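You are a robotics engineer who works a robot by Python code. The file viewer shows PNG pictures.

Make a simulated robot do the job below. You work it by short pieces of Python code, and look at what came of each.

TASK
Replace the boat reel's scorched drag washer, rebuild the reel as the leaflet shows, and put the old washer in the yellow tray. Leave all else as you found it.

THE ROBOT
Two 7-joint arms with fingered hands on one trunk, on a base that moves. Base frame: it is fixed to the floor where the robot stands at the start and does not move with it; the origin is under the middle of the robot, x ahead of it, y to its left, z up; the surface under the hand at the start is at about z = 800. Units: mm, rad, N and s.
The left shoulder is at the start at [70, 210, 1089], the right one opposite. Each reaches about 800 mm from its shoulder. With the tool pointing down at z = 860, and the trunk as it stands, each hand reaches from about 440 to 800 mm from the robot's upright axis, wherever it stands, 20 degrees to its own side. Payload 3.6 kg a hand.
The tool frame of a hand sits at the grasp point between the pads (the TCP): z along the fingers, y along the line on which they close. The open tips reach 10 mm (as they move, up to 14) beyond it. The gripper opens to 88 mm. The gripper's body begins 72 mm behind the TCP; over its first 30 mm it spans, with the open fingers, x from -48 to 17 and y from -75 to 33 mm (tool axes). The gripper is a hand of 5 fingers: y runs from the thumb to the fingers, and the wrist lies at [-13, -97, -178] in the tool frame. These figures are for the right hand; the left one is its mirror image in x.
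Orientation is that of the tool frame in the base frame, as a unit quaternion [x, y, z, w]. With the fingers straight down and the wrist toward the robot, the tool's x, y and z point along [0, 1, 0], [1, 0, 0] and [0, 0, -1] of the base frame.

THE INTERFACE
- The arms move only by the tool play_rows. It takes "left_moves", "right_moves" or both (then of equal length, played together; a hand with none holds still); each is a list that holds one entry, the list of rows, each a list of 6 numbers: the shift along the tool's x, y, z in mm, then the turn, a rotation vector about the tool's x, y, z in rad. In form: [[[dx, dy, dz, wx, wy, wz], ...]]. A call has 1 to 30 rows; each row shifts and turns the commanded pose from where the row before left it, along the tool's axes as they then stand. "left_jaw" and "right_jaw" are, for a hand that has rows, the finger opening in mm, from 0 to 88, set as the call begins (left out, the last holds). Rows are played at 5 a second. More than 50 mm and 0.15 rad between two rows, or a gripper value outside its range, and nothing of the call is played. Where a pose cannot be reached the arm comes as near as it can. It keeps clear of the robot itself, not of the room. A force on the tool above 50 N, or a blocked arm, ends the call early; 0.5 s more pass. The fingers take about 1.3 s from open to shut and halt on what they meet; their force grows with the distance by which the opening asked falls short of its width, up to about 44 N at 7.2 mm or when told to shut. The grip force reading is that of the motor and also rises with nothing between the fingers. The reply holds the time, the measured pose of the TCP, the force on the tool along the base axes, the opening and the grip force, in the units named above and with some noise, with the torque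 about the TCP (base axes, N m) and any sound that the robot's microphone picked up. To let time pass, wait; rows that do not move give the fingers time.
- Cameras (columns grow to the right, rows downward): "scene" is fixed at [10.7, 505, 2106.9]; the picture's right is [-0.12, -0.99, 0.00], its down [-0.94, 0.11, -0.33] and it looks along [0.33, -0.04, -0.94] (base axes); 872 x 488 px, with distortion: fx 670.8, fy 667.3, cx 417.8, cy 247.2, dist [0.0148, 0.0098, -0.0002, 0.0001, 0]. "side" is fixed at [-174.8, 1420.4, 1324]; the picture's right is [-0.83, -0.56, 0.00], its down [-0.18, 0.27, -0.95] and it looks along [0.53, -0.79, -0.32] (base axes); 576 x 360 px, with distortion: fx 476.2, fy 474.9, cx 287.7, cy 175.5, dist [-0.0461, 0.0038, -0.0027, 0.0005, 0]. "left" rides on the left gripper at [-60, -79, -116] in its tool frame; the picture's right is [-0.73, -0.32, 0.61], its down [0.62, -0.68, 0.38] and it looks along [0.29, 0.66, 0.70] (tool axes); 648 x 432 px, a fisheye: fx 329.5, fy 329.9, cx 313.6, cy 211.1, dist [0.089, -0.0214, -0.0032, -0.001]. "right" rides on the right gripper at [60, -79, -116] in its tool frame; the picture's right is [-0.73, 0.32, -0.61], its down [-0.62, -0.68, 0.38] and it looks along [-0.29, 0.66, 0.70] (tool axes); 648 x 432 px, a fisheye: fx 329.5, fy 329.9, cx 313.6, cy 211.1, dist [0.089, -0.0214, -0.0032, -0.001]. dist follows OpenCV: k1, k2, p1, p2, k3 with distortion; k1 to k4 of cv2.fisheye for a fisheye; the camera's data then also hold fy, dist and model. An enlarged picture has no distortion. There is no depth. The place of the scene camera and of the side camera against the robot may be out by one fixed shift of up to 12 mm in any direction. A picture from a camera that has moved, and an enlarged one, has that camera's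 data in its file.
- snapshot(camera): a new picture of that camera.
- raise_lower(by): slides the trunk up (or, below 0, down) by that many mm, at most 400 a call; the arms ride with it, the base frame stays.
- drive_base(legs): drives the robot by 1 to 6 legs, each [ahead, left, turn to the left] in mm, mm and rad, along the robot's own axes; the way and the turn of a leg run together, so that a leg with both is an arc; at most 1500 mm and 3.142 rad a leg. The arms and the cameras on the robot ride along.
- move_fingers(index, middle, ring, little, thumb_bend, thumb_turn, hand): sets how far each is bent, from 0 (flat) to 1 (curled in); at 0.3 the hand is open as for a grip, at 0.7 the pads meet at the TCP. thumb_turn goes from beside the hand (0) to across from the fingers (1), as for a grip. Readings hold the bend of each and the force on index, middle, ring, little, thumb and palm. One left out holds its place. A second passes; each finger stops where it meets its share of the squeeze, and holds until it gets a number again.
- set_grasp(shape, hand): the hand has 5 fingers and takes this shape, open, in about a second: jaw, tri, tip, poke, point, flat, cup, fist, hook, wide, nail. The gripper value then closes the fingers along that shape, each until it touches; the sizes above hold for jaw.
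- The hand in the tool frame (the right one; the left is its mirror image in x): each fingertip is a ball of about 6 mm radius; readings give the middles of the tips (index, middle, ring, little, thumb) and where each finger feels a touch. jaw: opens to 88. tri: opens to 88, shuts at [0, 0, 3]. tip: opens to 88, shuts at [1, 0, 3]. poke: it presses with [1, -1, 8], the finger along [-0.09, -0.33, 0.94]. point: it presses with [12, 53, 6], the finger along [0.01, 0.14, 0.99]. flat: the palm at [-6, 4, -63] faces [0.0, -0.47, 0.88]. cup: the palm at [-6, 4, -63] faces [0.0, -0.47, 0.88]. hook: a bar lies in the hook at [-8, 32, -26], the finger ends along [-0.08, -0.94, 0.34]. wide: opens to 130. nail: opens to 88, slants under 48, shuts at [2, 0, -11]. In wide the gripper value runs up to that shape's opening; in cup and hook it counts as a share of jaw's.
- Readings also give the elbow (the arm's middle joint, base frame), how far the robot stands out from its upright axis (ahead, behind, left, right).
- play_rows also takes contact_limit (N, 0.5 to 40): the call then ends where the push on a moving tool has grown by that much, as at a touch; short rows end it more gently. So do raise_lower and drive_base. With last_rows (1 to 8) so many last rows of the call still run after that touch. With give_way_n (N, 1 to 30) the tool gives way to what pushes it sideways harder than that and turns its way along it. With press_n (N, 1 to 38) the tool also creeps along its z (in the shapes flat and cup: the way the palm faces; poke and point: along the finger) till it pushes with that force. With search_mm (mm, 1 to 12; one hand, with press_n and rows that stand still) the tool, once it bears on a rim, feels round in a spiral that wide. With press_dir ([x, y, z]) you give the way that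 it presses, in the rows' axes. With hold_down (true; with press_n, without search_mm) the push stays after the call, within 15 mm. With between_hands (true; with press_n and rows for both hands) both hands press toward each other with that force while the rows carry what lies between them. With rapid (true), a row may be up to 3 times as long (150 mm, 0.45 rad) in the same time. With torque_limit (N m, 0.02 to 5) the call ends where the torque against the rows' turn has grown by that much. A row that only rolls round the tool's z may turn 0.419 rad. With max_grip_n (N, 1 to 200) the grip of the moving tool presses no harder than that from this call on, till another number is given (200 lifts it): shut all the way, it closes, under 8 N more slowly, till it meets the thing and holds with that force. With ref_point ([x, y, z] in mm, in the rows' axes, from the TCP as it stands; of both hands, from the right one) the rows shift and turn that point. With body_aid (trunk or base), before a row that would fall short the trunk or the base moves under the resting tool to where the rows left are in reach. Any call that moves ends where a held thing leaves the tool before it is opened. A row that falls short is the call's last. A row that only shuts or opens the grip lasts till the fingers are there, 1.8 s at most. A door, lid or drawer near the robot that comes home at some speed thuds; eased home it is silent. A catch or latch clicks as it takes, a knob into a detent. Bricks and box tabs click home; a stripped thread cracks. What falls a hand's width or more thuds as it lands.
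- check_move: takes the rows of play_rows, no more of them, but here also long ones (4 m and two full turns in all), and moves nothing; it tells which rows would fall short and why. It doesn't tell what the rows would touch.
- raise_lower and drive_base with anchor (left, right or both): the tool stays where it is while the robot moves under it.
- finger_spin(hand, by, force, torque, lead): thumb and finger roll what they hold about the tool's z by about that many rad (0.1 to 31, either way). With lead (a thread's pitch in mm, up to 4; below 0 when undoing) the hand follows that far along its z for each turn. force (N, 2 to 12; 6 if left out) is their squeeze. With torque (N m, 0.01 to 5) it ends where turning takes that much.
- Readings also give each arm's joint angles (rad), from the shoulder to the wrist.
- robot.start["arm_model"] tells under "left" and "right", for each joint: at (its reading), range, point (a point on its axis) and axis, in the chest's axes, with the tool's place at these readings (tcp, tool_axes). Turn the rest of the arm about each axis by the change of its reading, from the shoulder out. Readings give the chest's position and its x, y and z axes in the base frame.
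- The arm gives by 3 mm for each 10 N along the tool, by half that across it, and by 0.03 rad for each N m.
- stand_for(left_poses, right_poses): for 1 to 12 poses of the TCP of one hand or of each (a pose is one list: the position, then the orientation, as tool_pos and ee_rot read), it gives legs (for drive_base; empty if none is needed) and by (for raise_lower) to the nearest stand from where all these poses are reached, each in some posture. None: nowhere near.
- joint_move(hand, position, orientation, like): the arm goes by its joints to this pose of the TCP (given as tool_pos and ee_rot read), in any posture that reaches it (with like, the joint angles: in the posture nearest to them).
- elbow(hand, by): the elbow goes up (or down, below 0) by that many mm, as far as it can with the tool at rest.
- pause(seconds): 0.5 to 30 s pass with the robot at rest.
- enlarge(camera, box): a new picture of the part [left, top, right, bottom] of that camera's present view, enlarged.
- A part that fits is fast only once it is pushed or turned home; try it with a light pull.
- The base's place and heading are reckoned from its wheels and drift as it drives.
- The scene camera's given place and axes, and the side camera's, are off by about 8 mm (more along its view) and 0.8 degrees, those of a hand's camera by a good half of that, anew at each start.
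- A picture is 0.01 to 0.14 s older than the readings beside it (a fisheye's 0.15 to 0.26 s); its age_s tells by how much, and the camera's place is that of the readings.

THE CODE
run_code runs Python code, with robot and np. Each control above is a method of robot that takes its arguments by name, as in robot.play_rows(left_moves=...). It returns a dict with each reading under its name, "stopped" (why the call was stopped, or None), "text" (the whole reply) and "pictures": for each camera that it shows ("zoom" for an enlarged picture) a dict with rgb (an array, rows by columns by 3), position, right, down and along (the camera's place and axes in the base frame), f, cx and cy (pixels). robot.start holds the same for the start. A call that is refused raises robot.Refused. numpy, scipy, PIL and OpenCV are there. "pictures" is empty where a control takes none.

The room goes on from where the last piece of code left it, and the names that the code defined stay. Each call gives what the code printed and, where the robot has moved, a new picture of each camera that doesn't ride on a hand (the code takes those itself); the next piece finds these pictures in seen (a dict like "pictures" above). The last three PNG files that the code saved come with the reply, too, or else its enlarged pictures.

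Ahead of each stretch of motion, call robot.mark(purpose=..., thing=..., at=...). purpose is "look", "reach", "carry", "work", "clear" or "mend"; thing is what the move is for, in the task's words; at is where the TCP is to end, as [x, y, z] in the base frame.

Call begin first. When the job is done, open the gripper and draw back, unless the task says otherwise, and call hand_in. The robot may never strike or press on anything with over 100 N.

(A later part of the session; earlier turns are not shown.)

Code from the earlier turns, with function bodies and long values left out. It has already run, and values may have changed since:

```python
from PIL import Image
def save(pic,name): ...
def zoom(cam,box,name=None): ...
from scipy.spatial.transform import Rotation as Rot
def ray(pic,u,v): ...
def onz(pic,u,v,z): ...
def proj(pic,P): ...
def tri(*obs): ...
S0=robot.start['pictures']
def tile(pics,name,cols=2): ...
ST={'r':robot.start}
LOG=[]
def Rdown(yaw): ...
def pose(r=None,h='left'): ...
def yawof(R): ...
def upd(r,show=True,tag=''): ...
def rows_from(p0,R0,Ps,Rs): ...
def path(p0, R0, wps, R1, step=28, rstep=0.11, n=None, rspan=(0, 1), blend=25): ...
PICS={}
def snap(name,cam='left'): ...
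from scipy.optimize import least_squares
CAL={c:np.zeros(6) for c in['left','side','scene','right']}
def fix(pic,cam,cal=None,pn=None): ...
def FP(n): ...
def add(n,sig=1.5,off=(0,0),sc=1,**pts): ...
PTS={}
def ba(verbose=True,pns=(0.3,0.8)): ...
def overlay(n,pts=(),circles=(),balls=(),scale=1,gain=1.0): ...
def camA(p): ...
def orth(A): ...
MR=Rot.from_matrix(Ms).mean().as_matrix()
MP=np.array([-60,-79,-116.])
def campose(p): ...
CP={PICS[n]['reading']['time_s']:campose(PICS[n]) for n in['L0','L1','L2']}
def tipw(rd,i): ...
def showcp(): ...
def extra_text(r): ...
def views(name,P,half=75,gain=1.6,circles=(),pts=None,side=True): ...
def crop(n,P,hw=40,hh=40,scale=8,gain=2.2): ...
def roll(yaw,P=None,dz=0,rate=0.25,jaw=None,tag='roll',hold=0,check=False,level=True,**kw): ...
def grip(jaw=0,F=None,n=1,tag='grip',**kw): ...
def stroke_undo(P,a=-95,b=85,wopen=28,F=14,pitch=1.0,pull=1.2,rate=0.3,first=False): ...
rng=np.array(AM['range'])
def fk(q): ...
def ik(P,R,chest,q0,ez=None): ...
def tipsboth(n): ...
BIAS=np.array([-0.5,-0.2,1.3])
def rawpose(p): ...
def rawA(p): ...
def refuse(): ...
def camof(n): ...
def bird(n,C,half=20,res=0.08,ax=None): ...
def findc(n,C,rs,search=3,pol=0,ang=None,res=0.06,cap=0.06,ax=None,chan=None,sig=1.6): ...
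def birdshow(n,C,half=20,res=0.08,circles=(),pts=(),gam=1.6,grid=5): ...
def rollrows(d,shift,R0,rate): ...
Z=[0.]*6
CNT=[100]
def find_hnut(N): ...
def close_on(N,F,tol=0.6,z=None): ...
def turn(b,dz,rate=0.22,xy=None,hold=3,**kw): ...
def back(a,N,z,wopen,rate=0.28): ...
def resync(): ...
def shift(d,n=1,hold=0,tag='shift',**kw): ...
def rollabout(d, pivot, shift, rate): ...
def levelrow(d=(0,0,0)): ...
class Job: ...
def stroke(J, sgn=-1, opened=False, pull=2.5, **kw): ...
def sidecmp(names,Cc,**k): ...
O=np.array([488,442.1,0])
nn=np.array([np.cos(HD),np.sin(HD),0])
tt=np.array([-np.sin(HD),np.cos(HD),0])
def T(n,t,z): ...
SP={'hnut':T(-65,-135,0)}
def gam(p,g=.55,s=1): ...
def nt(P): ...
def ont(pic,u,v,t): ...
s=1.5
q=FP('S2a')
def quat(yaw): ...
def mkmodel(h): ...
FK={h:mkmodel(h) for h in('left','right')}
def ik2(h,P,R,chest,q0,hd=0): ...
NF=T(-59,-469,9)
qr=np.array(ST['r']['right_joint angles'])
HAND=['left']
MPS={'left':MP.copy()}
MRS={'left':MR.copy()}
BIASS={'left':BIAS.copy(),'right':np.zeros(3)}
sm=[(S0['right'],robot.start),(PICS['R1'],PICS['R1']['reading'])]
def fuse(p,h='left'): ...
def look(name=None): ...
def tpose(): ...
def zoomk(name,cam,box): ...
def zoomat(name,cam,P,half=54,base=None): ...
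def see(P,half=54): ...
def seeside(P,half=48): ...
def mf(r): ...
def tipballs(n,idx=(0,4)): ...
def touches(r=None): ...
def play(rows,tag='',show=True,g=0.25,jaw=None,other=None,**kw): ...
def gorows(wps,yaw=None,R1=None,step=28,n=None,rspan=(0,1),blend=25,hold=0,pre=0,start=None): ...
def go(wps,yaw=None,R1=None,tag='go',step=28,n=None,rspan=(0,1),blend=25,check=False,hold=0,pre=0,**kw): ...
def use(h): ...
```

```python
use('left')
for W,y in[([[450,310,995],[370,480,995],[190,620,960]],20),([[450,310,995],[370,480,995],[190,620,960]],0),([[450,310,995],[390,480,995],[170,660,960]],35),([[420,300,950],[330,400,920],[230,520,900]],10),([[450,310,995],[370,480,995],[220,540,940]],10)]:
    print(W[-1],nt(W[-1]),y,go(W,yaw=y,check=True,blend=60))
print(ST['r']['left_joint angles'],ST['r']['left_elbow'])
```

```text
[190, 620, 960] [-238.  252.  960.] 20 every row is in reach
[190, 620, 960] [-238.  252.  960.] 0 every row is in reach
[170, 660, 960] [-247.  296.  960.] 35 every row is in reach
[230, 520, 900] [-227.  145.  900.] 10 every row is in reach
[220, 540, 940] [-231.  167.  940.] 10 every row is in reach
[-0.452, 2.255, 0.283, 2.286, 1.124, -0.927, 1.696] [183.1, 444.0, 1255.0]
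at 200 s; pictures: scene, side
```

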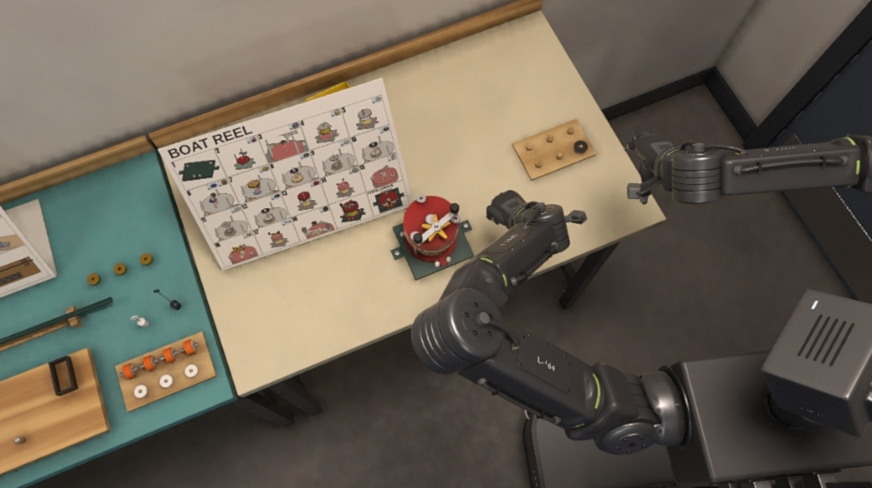

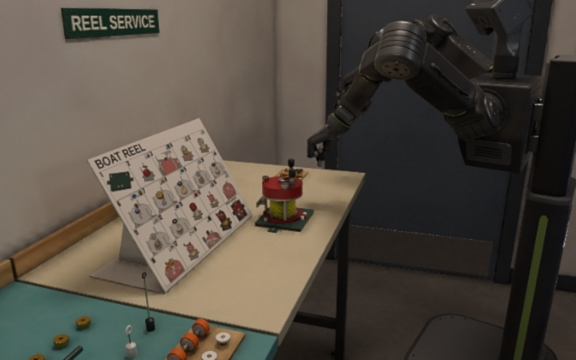

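```python
robot.mark(purpose='mend',thing='handle nut',at=[470,-260,1000])
r=upd(robot.set_grasp(shape='tri',hand='right'),show=False);print(r['right_fingertips'])
use('right');rr=gorows([[470,-260,1000]],yaw=45,n=16)
use('left');rl=gorows([[450,310,995],[370,480,995],[190,620,960]],yaw=20,n=16,blend=60)
r=play(rl+[Z],jaw=40,tag='clear table',other=dict(right_moves=[rr+[Z]],right_jaw=44))
print(r['right_tool_pos'],r['right_elbow'],nt(r['right_elbow']),nt(r['left_elbow']),r['right_joint angles'],r['right_fingertips'],r['left_fingertips'],r['trunk travel left (down, up)'])
use('right');save(PICS['Rcur'],'a.png')
```

```text
[[6.9, 48.9, 2.7], [-7.5, 49.4, 3.4], [-20.9, -5.6, -43.5], [-31.5, -6.7, -46.9], [-0.2, -51.4, 0.7]]
[clear table] t=206.0 P=[191.06 619.74 962.39] err=[ 1.06 -0.26  2.39] yaw=19.7 tilt=[-3.  1.] F=[-0.3 -0.2  0.3] Mz=-0.02 open=39.3 ff=[0.0, 0.1, 0.0, 0.1, 0.1] elb=1171 
[470.0, -262.2, 1000.9] [169.2, -499.5, 1136.7] [-563. -819. 1137.] [-606.  150. 1171.] [2.114, 1.3, -1.895, 1.986, 1.862, -1.052, -0.131] [[6.6, 28.4, 3.4], [-6.1, 28.6, 3.0], [-21.0, -5.7, -45.2], [-30.8, -6.8, -50.8], [0.1, -29.0, 3.1]] [[-0.2, 25.9, 4.0], [7.3, -2.2, -39.8], [20.8, -6.2, -47.2], [29.7, -7.4, -52.0], [0.4, -26.6, 1.7]] [-623.0, 317.0]
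at 206 s; pictures: scene, side, a.png
```

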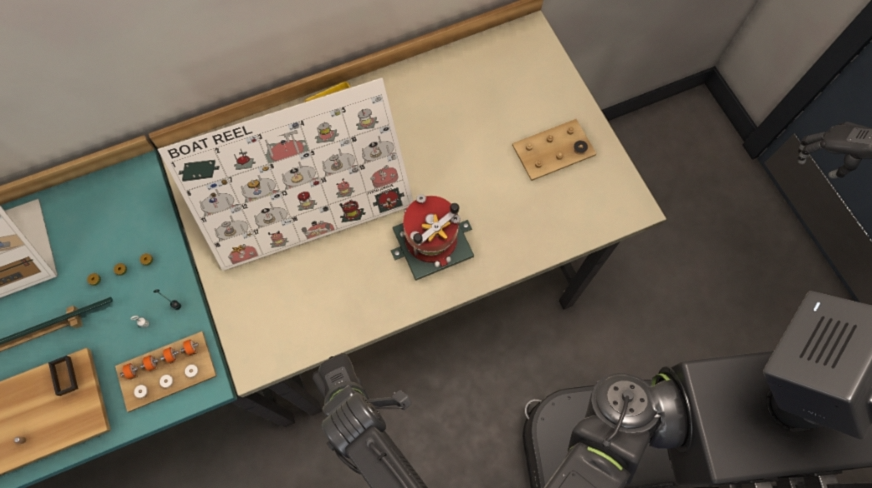

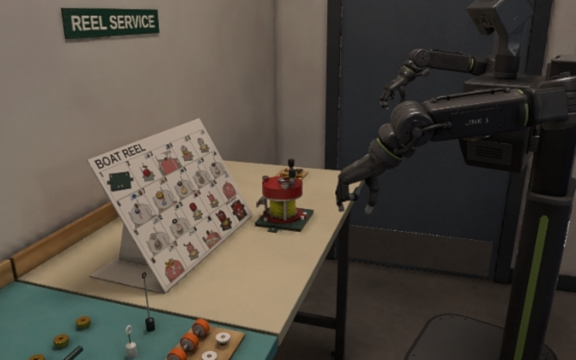

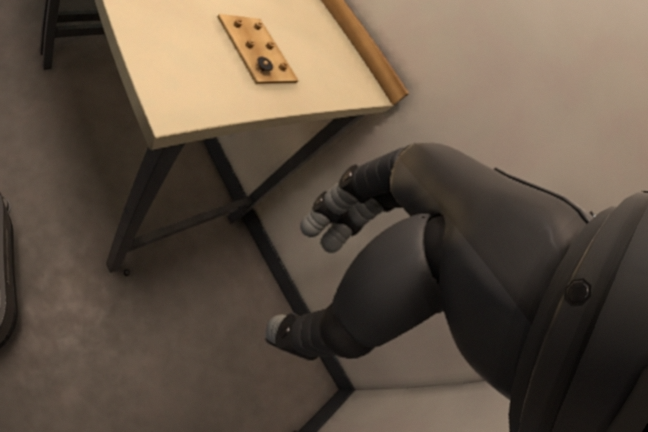

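```python
a=see((PTS['pg1']+PTS['pg4'])/2);b=see(NF);P,R=tpose();c=see(P,half=85)
zoomk('S4','scene',[370,180,500,290])
RA,RB,RC=a,b,c
tile([overlay(a,pts=list(PTS.values()),gain=1.2),overlay(b,pts=[NF],gain=2.5),overlay(c,balls=tipballs(c,(0,1,4)),gain=1.8),PICS['S4']['rgb'][:,112:760]],'a.png')
robot.mark(purpose='mend',thing='handle nut',at=[470,-260,385])
r=upd(robot.raise_lower(by=-400),show=False);print(r['stopped'],r['right_tool_pos'],r['left_tool_pos'])
if not r['stopped']:
    r=upd(robot.raise_lower(by=-215),show=False);print(r['stopped'],r['right_tool_pos'],r['left_tool_pos'],r['trunk travel left (down, up)'],r['right_elbow'])
resync()
print(go([[500,-170,150],[535,-70,60],NF],yaw=55,check=True))
print(go([[500,-170,150],[535,-70,60],NF],yaw=45,check=True))
```

```text
None [469.9, -263.2, 600.5] [190.7, 619.0, 560.9]
None [470.1, -261.1, 385.6] [190.5, 621.0, 346.3] [-8.0, 932.0] [167.1, -499.7, 524.1]
every row is in reach
every row is in reach
at 215 s; pictures: scene, side, a.png
```

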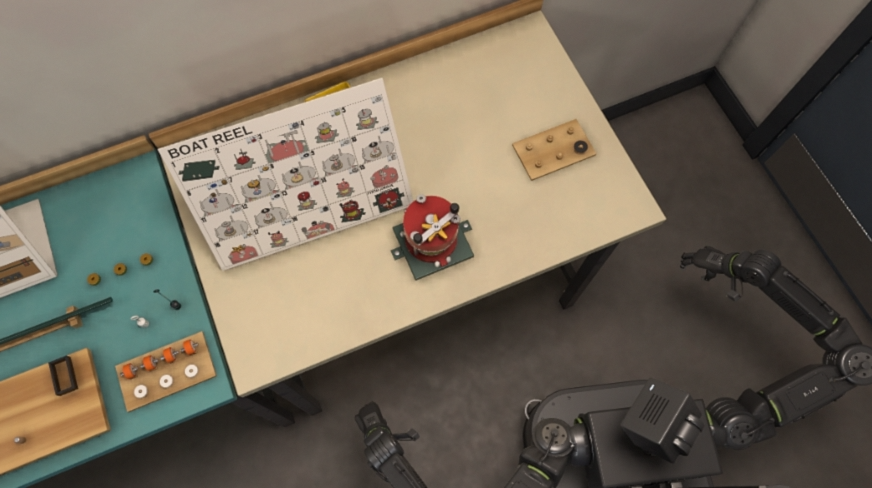

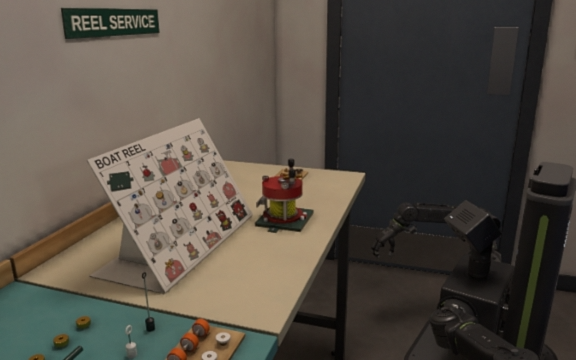

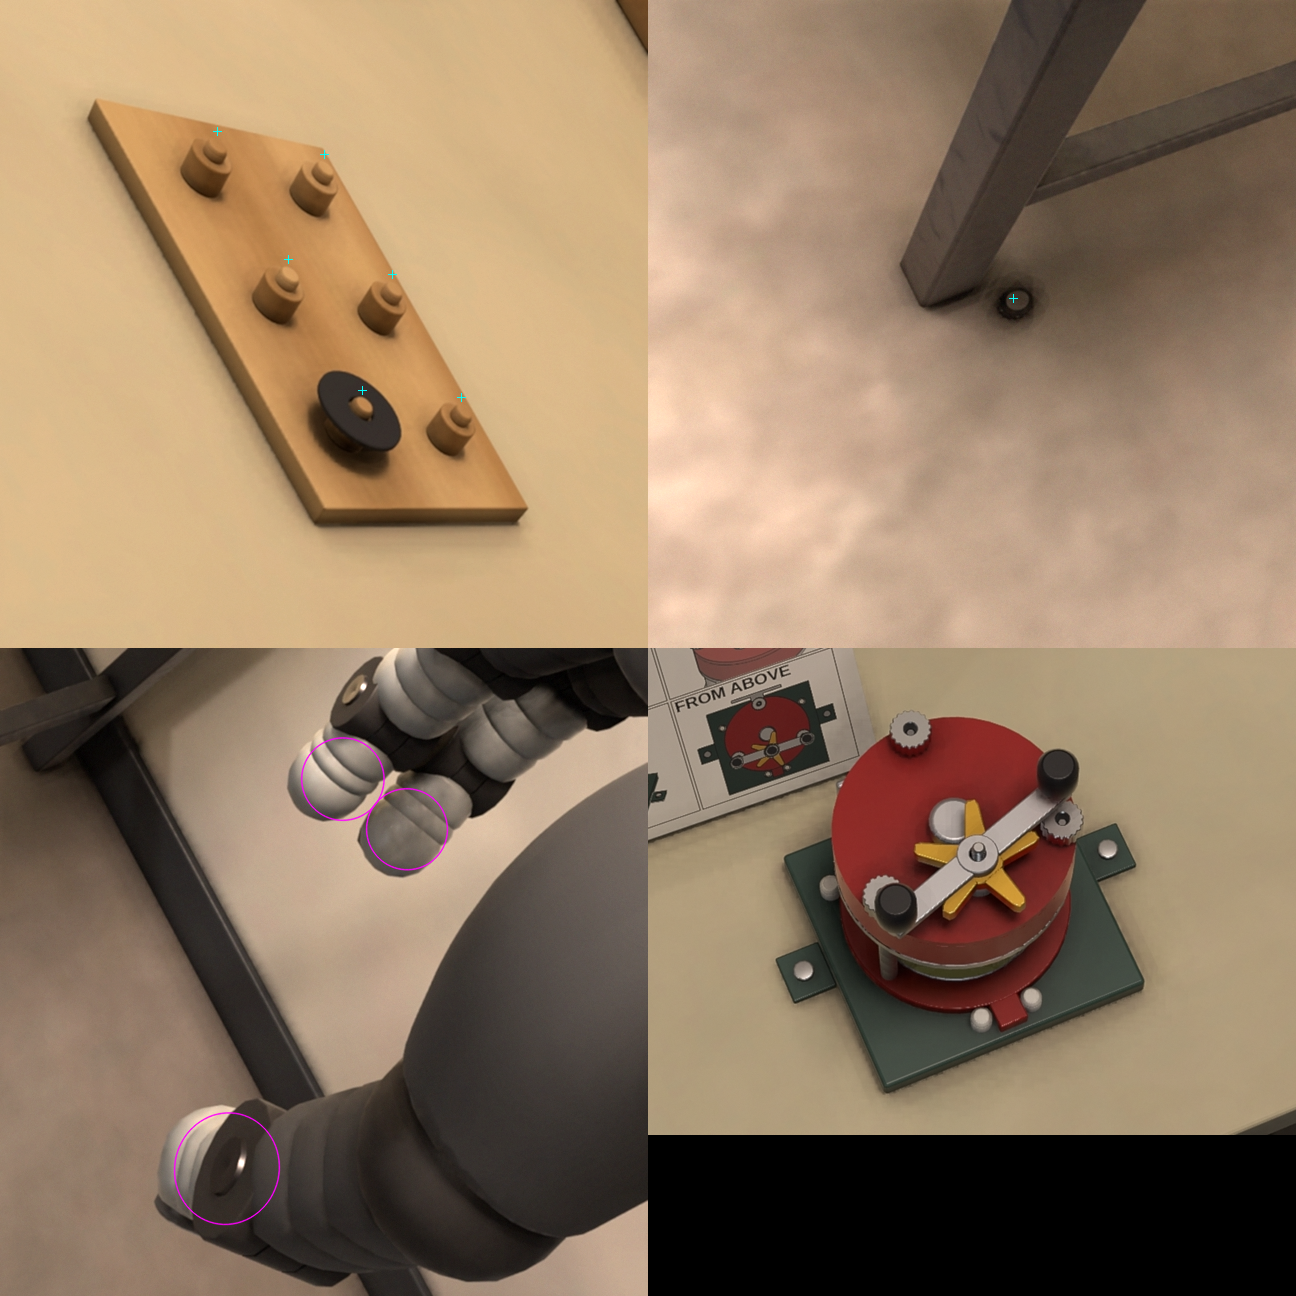

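```python
RD=see(NF,half=60)
robot.mark(purpose='mend',thing='handle nut',at=[515,-120,100])
r=go([[490,-200,200],[515,-120,100]],yaw=55,jaw=36,tag='near floor',hold=2)
RE=see(NF,half=70);P,R=tpose();RF=see(P,half=85)
tile([overlay(RD,pts=[NF],gain=2.5),overlay(RE,pts=[NF],gain=2.5),overlay(RF,balls=tipballs(RF,(0,1,4)),gain=2.2),gam(PICS['Rcur'])],'a.png')
print(r['right_fingertips'],r['right_elbow'])
```

```text
[near floor] t=219.1 P=[ 515.14 -121.62   98.03] err=[ 0.14 -1.62 -1.97] yaw=54.9 tilt=[-7. -8.] F=[0.31 0.21 0.03] Mz=-0.02 open=35.7 ff=[0.1, 0.0, 0.0, 0.0, 0.1] elb=440 
[[7.6, 23.3, 2.8], [-6.9, 23.7, 4.0], [-21.0, -5.7, -45.2], [-30.2, -6.8, -50.5], [0.0, -24.5, 1.7]] [314.6, -394.7, 440.4]
at 219 s; pictures: scene, side, a.png
```

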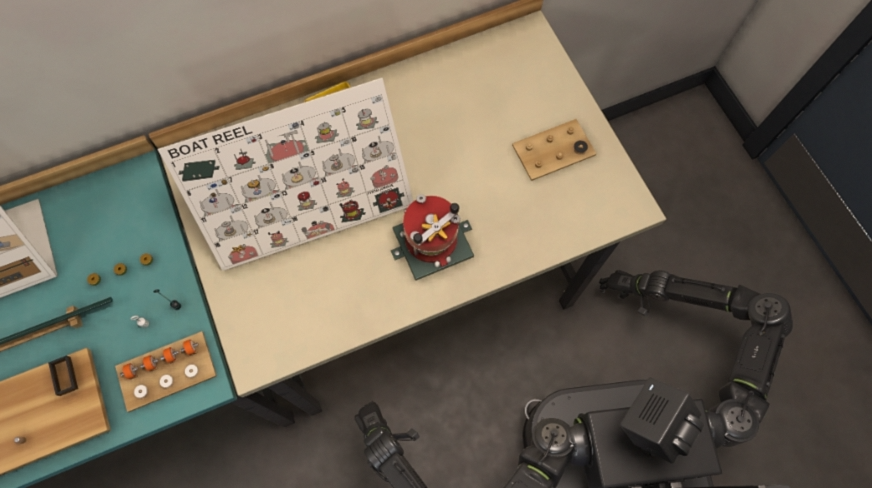

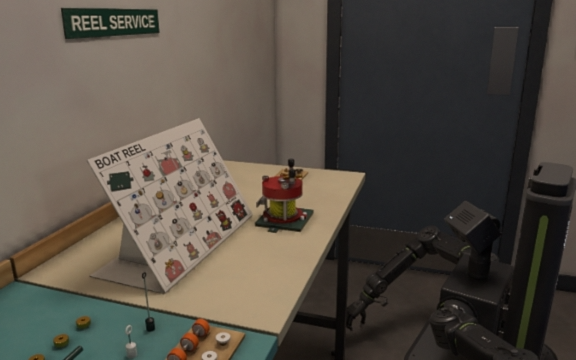

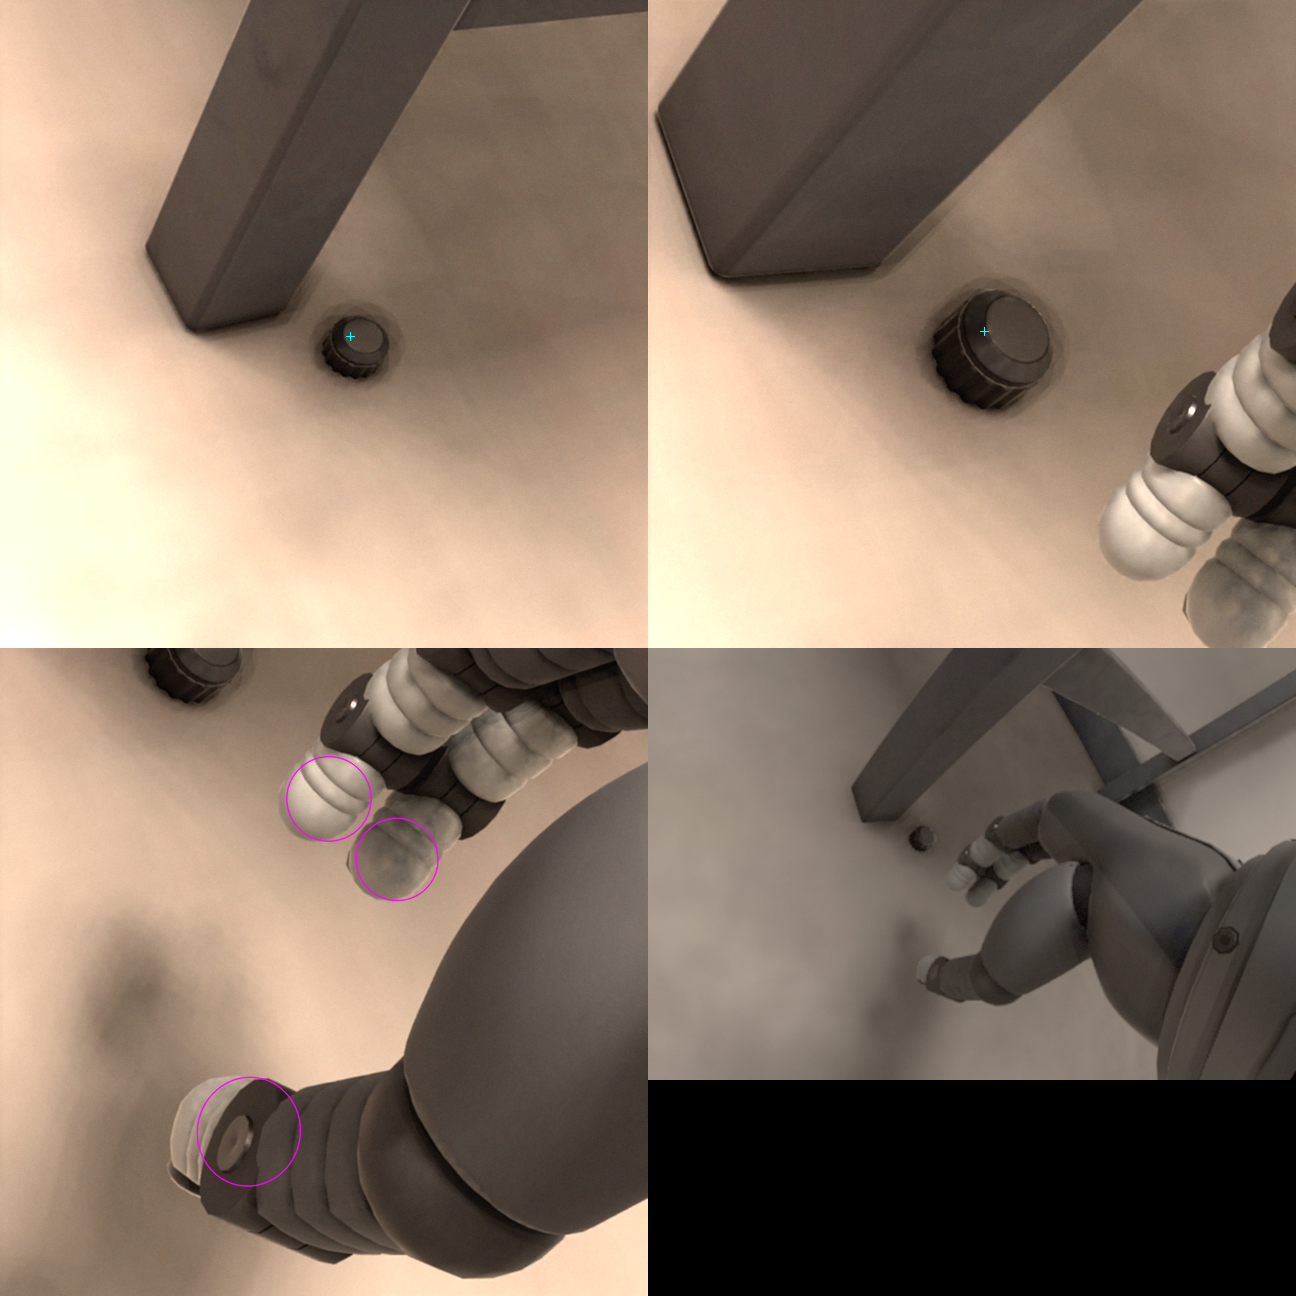

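```python
ROBS=[(RA,'pg3',216,147,1.5),(RA,'pg0',323,170,1.5),(RA,'pg4',288,275,1.5),(RA,'pg1',392,290,1.5),(RA,'pg5',362,405,1.5),(RA,'pg2',461,412,1.5),
(RB,'nut',1018-648,300,1.5),(RD,'nut',364,334,1.5),(RE,'nut',1018-648,328,1.5),
(RB,'c1',901-648,265,2.5),(RB,'c2',925-648,306,2.5),(RB,'c3',978-648,288,3),(RD,'c1',146,247,2.5),(RD,'c2',192,331,2.5),(RD,'c3',283,316,3),(RE,'c1',656-648,114,3),(RE,'c2',716-648,277,3),(RE,'c3',880-648,268,3),
(RC,'tip0',328,781-648,4),(RC,'tip1',399,836-648,4),(RC,'tip4',214,1160-648,6),(RF,'tip0',321,799-648,4),(RF,'tip1',388,859-648,4),(RF,'tip4',226,1130-648,6),(RE,'tip0',1149-648,530,4)]
def rres(x,det=False):
    cal=x[:6];off=x[6:9];pts={'nut':x[9:12],'c1':np.r_[x[12:14],x[11]-15.5],'c2':np.r_[x[14:16],x[11]-15.5],'c3':np.r_[x[16:18],x[11]-15.5]}
    pn={RA:x[18:24],RB:x[18:24],RD:x[24:30],RE:np.zeros(6)};out=[]
    for n,k,u,v,s in ROBS:
        q=fix(PICS[n],'right',cal)
        if k.startswith('tip'): W=tipballs(n,(int(k[3]),))[0][0]
        else:
            W=PTS[k]+off if k.startswith('pg') else pts[k];c=PICS[n]['tcp'][0];W=c+Rot.from_rotvec(pn[n][3:]/1000).apply(W-c)+pn[n][:3]
        out+=list((proj(q,W)[0]-[u,v])/s)
    if det: return pts,np.array(out).reshape(-1,2)
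    return np.r_[out,cal/[3,3,3,6,6,6],off/2.5,x[18:30]/([1,1,1,2,2,2]*2),(x[11]-17)/3]
s=least_squares(rres,np.r_[np.zeros(9),NF[:2],16,500,10,505,-20,535,-12,np.zeros(12)])
pts,e=rres(s.x,True);print(s.cost,s.x[:9],pts,np.sqrt(np.diag(np.linalg.inv(s.jac.T@s.jac)))[:12]);print(e.T)
CAL['right']=s.x[:6].copy();NFt=pts['nut'].copy()
print(findc(RE,NFt,np.arange(6.6,7.5,.1)))
for y in(45,55,65,75):
    R=Rdown(np.radians(y));print(y,[np.round((R.T@(pts[k]-NFt))[:2],1) for k in('c1','c2','c3')])
Image.fromarray(birdshow(RE,NFt-[15,-10,15.5],60,0.15,gam=2.2,grid=10)).save('a.png')
```

```text
9.970604175234627 [ 2.45 -0.13 -3.47  4.05  0.99  1.02  0.48 -2.66 -0.64] {'nut': array([563.02, -27.03,  17.22]), 'c1': array([501.56,  12.24,   1.72]), 'c2': array([511.65, -18.94,   1.72]), 'c3': array([543.35, -10.81,   1.72])} [0.43 0.57 1.34 2.83 2.31 2.9  1.63 1.55 1.49 1.73 1.51 2.23]
[[ 0.51  0.85  0.05 -0.44 -0.59 -0.41  0.03 -0.11  0.1   0.2  -0.35  0.09 -0.02 -0.33  0.97 -0.03  0.39 -0.77  1.09 -0.66 -0.05 -0.69 -0.43  1.63
  -0.31]
 [ 0.22  0.04 -0.22 -0.3   0.18 -0.14  0.03  0.4  -0.22 -0.14  0.48 -0.12  0.42 -0.23 -1.3  -0.23  0.    0.72 -0.15 -1.36  1.3   0.25  0.4   0.17
  -0.13]]
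(array([562.9 , -27.48,  17.22]), np.float64(6.93), 0.54)
45 [array([ 71.2, -15.7]), array([ 42. , -30.6]), array([25.4, -2.4])]
55 [array([72.9, -3.1]), array([ 46.7, -22.8]), array([25.4,  2. ])]
65 [array([72.3,  9.6]), array([ 50. , -14.4]), array([24.7,  6.4])]
75 [array([69.5, 22. ]), array([51.7, -5.5]), array([23.2, 10.6])]
at 219 s; pictures: a.png
```

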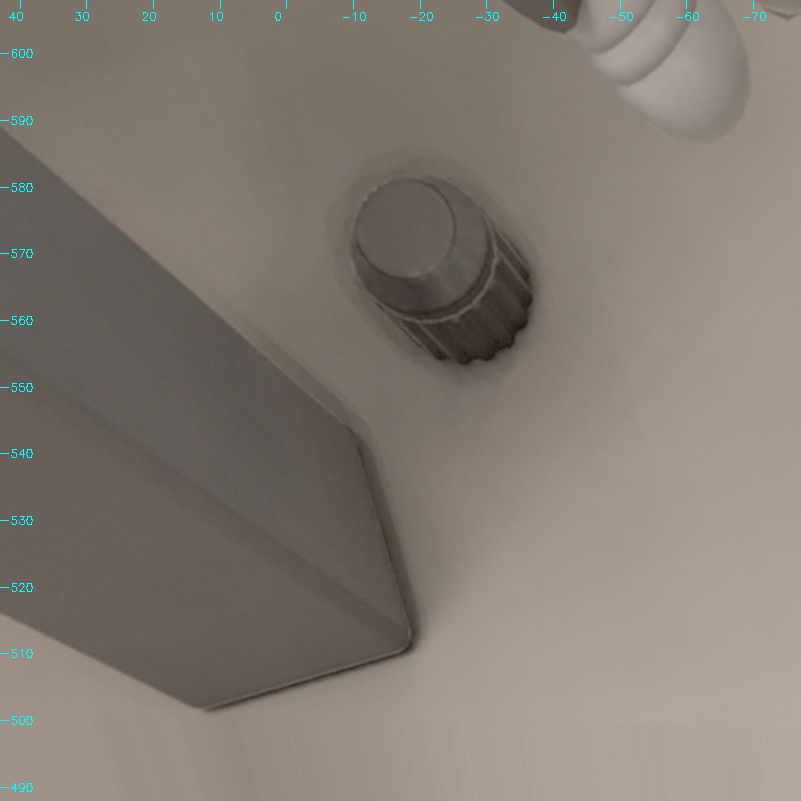

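```python
R55=Rdown(np.radians(55));A=NFt+R55@[-14,-22,0];A[2]=48;B=NFt+R55@[-1,0,0];B[2]=32
robot.mark(purpose='mend',thing='handle nut',at=[563,-27,12])
r=go([A],yaw=55,tag='in',step=22)
r=go([B],yaw=55,tag='over',step=6,contact_limit=3,hold=2)
n=see(NFt,half=70);c=findc(n,NFt,[7.06]);P,R=tpose();print(c,R.T@(c[0]-P))
tile([overlay(n,balls=tipballs(n,(0,1,4)),circles=[(c[0],7.06)],gain=2.5),gam(PICS['Rcur'])],'a.png')
```

```text
[in] t=220.9 P=[561.6  -54.38  46.64] err=[-0.27 -1.3  -1.36] yaw=55.0 tilt=[-1. -2.] F=[-0.1 -0.2  0.4] Mz=-0.01 open=35.7 ff=[0.0, 0.0, 0.0, 0.0, 0.0] elb=393 
[over] t=223.0 P=[564.99 -29.64  31.12] err=[ 1.15 -2.04 -0.88] yaw=54.9 tilt=[-0. -2.] F=[-0.04  0.53 -0.08] Mz=-0.01 open=35.7 ff=[0.0, 0.0, 0.0, 0.1, 0.1] elb=378 
(array([562.59, -27.07,  17.22]), np.float64(7.06), 0.7) [ 3.45  0.73 13.91]
at 223 s; pictures: scene, side, a.png
```

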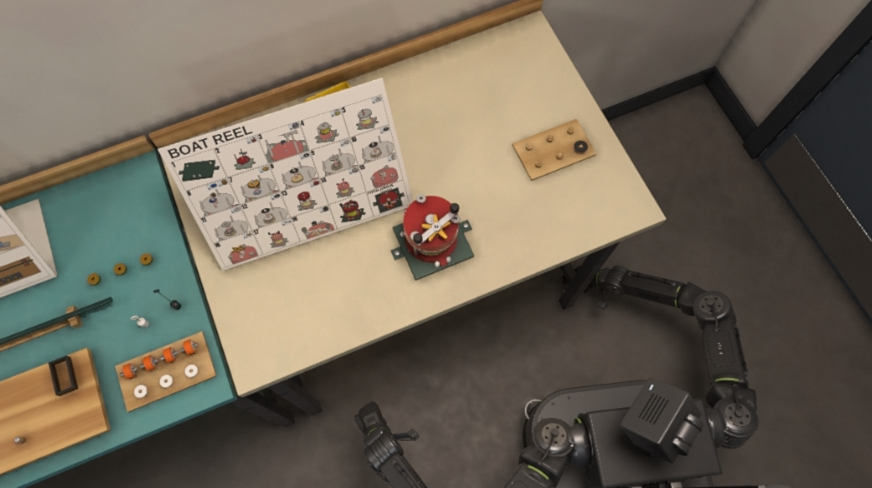

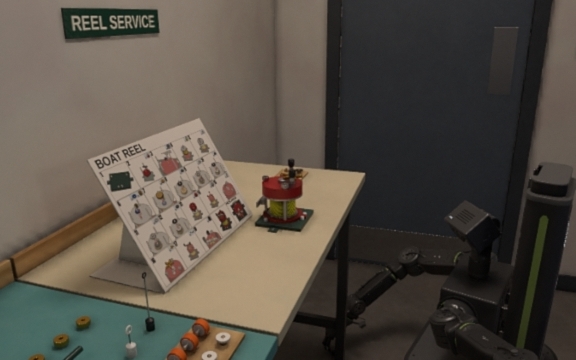

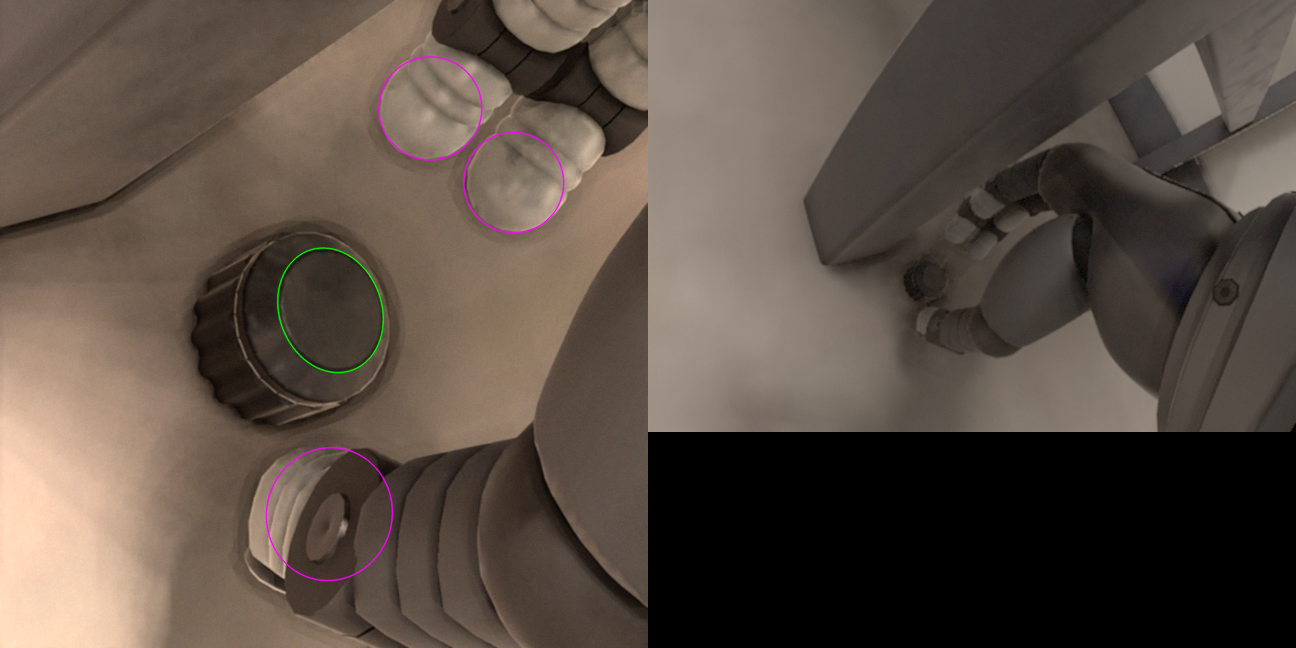

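```python
d=c[0]-P;d[2]=0
c0,Q=ST['cmd']
rows=[[*map(float,Q.T@(d/2+[0,0,-4])),0.,0.,0.]]*2+[[*map(float,Q.T@np.array([0,0,-2.])),0.,0.,0.]]*8
r=play(rows,tag='down',contact_limit=2);print(touches())
n=see(NFt,half=70);c=findc(n,NFt,[7.06]);P,R=tpose();print(c,R.T@(c[0]-P))
tile([overlay(n,balls=tipballs(n,(0,1,4)),circles=[(c[0],7.06)],gain=2.5),gam(PICS['Rcur'])],'a.png')
```

```text
[down] t=225.8 P=[562.35 -25.69  10.36] err=[ 0.63 -0.14  2.57] yaw=54.9 tilt=[ 1. -3.] F=[0.4 0.7 0.3] Mz=0.01 open=36.2 ff=[0.0, 0.1, 0.0, 0.1, 0.1] elb=361 ["stopped in row 10 (right hand): the force on the tool changed by as much as was asked; the commanded pose now lies on the row's line, as far along as the tool got"]
[None, None, None, None, None]
(array([562.21, -26.88,  17.22]), np.float64(7.06), 0.82) [-0.58 -1.07 -6.86]
at 226 s; pictures: scene, side, a.png
```

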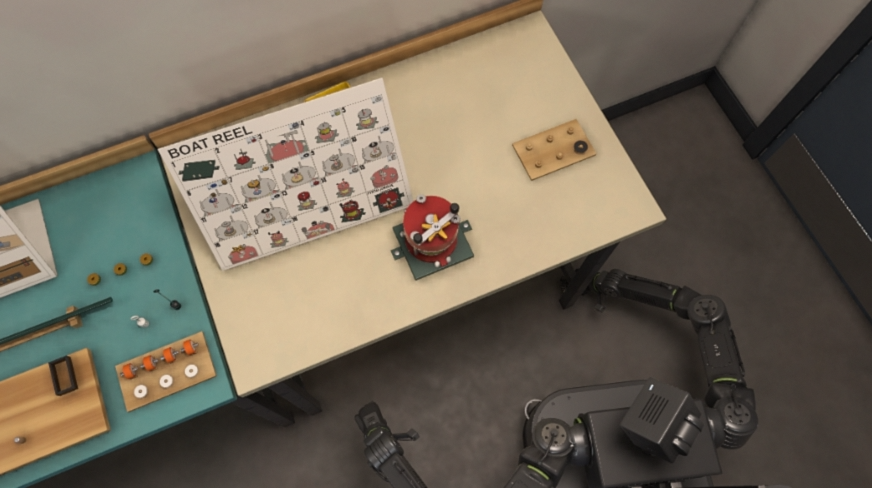

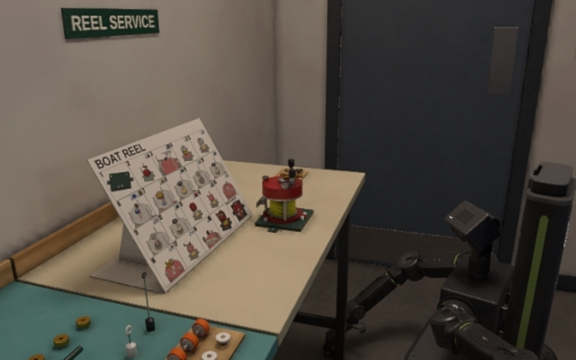

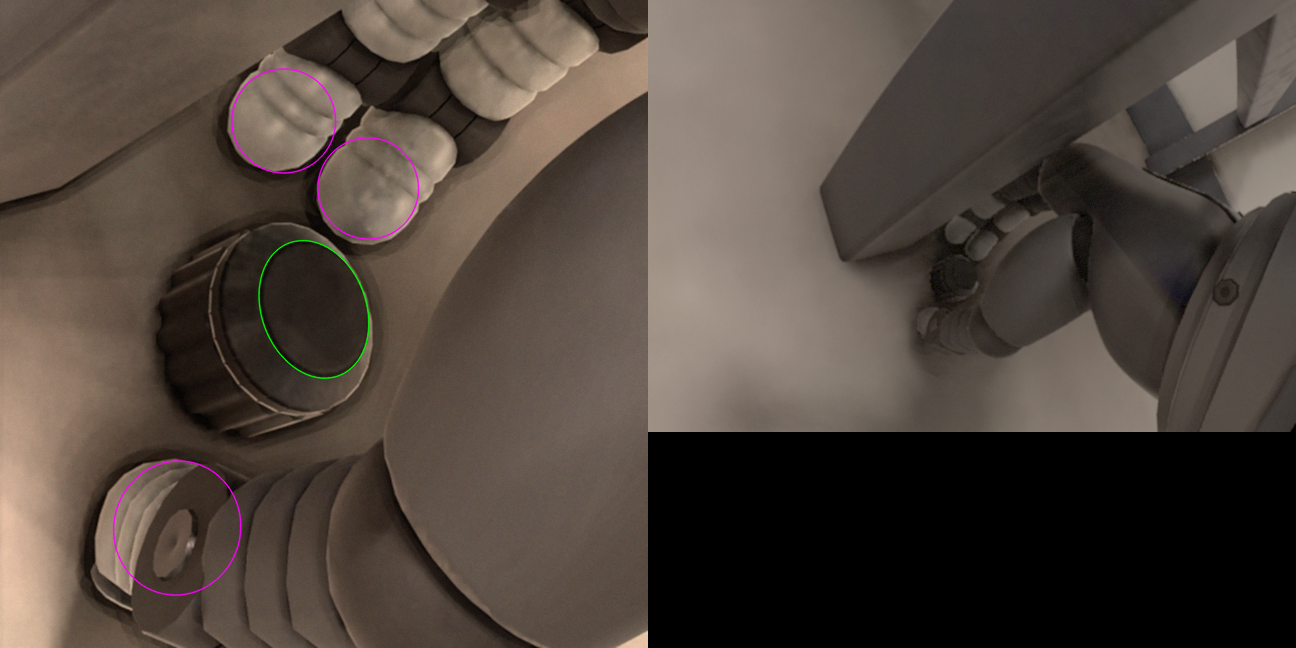

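```python
r=play([Z,Z,Z],tag='close',jaw=0,max_grip_n=9,g=0);print(touches(),r['right_fingertips'],r['right_grip_force'])
n=see(NFt,half=70);c=findc(n,NFt,[7.06]);P,R=tpose();print(c,R.T@(c[0]-P))
tile([overlay(n,balls=tipballs(n,(0,1,4)),circles=[(c[0],7.06)],gain=2.5),gam(PICS['Rcur'])],'a.png')
```

```text
[close] t=227.8 P=[562.62 -26.82   9.6 ] err=[ 0.26 -1.13 -0.75] yaw=54.8 tilt=[ 1. -2.] F=[0.16 0.1  0.55] Mz=0.01 open=13.0 ff=[2.9, 5.2, 0.0, 0.1, 6.5] elb=360 
[[5.5, 6.6, 3.5], [-5.7, 9.6, 5.3], None, None, [1.0, -9.8, 2.6]] [[7.6, 10.7, 3.0], [-7.1, 11.8, 2.6], [-20.9, -6.3, -50.9], [-30.2, -6.9, -55.0], [0.4, -14.7, 2.0]] 6.9
(array([560.93, -28.35,  17.22]), np.float64(7.06), 0.68) [ 0.48 -2.23 -7.61]
at 228 s; pictures: scene, side, a.png
```

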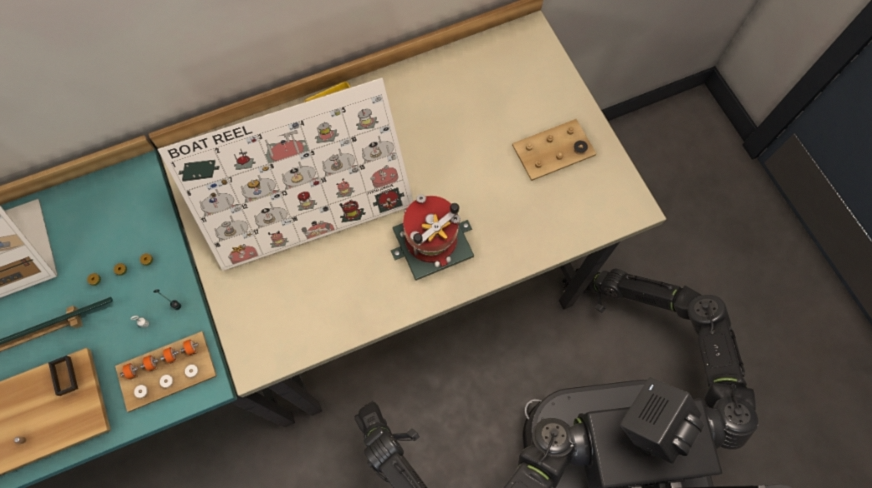

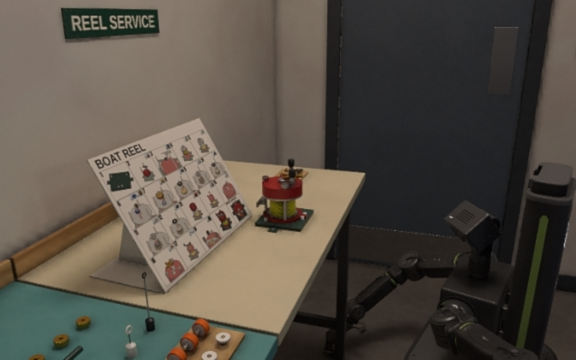

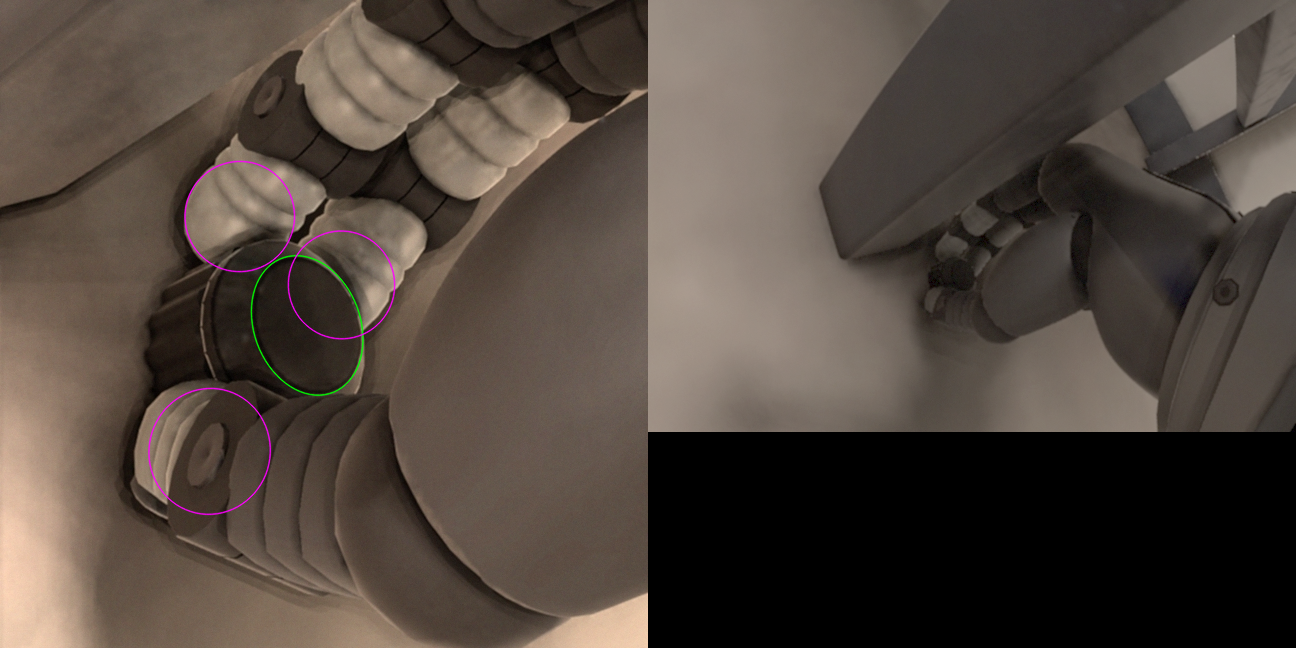

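```python
def inhand(dz,r=7.06,guess=(0,-2),search=4):
    P,R=tpose();g=P+R@[guess[0],guess[1],-dz];n=see(g,half=60);c=findc(n,g,[r],search=search);return R.T@(c[0]-P),c[2],n,c[0]
P,R=tpose()
robot.mark(purpose='mend',thing='handle nut',at=[470,-260,385])
r=go([P+R55@[-3,-3,-15],P+R55@[-20,-35,-45]],yaw=55,tag='lift',step=14,hold=2);print(touches(),r['right_grip_force'])
o,s,n,cw=inhand(7.6);print(o,s)
Image.fromarray(overlay(n,circles=[(cw,7.06)],gain=2.5)).save('a.png')
```

```text
[lift] t=229.8 P=[558.56 -68.28  53.65] err=[-0.36 -1.33 -0.95] yaw=54.9 tilt=[ 2. -3.] F=[-0.22  0.14 -0.05] Mz=0.03 open=13.1 ff=[3.8, 4.6, 0.0, 0.0, 8.0] elb=394 
[[4.9, 7.2, 3.0], [-6.3, 8.0, 2.8], None, None, [0.0, -11.0, 1.9]] 8.5
[ 0.13 -2.24 -7.6 ] 0.55
at 230 s; pictures: scene, side, a.png
```

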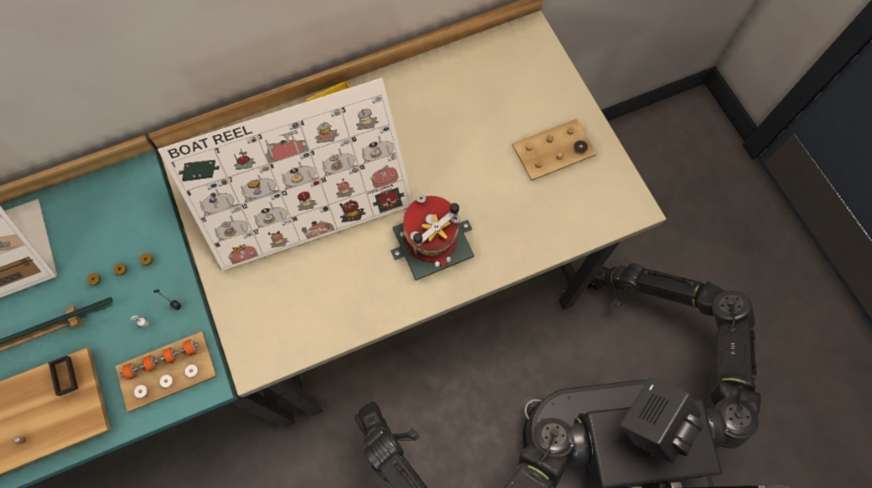

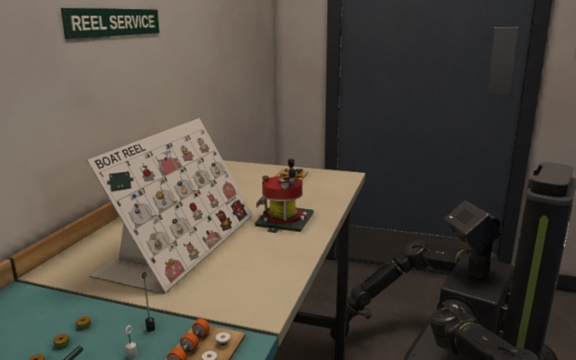

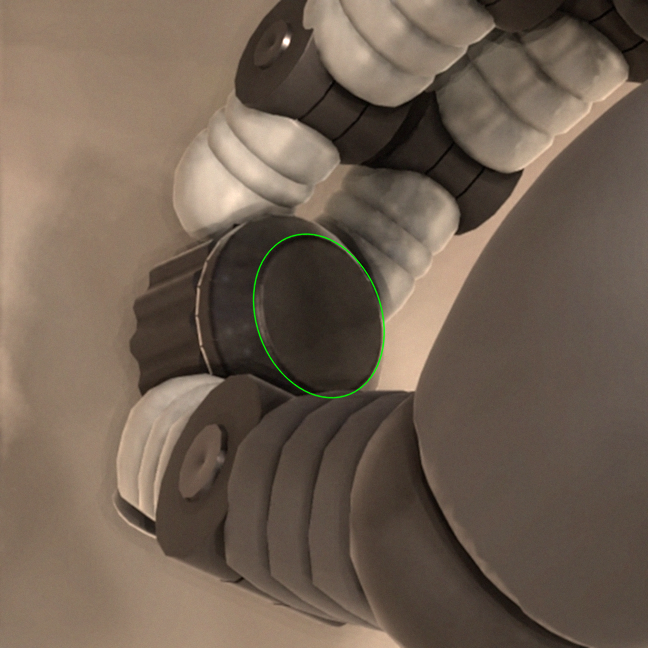

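```python
r=go([[520,-150,130],[470,-260,320]],yaw=45,tag='out',step=28,blend=50);print(touches(),nt(r['right_elbow']))
if not r['stopped']:
    robot.mark(purpose='mend',thing='handle nut',at=[470,-260,935])
    r=upd(robot.raise_lower(by=400),show=False);print(r['stopped'],r['right_tool_pos'],touches())
if not r['stopped']:
    r=upd(robot.raise_lower(by=215),show=False);print(r['stopped'],r['right_tool_pos'],r['left_tool_pos'],r['trunk travel left (down, up)'],touches())
resync();o,s,n,cw=inhand(7.6);print(o,s)
SP['hnut']=T(-60,-200,0);p=SP['hnut'];print(p)
for y in(30,45,60): print(y,go([[470,-100,920],[480,150,890],p+[0,0,870],p+[0,0,812]],yaw=y,check=True,blend=50))
```

```text
[out] t=233.7 P=[ 470.32 -261.3   319.15] err=[ 0.32 -1.3  -0.85] yaw=45.2 tilt=[2. 4.] F=[0.1 1.  1.2] Mz=0.0 open=13.1 ff=[3.8, 6.0, 0.0, 0.0, 8.7] elb=502 
[[5.5, 7.2, 3.0], [-6.0, 8.3, 3.5], None, None, [0.4, -9.9, 2.4]] [-566. -820.  502.]
None [470.1, -261.9, 719.3] [[6.3, 5.8, 3.0], [-4.7, 8.0, 3.2], None, None, [0.9, -10.0, 2.5]]
None [469.8, -260.5, 933.4] [191.9, 620.4, 960.4] [-629.0, 311.0] [[5.2, 6.8, 3.4], [-4.7, 8.7, 3.1], None, None, [1.3, -9.7, 2.4]]
[ 0.38 -2.61 -7.6 ] 0.52
[484.72 233.32   0.  ]
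30 every row is in reach
45 every row is in reach
60 every row is in reach
at 242 s; pictures: scene, side, 348_zoom.png
```

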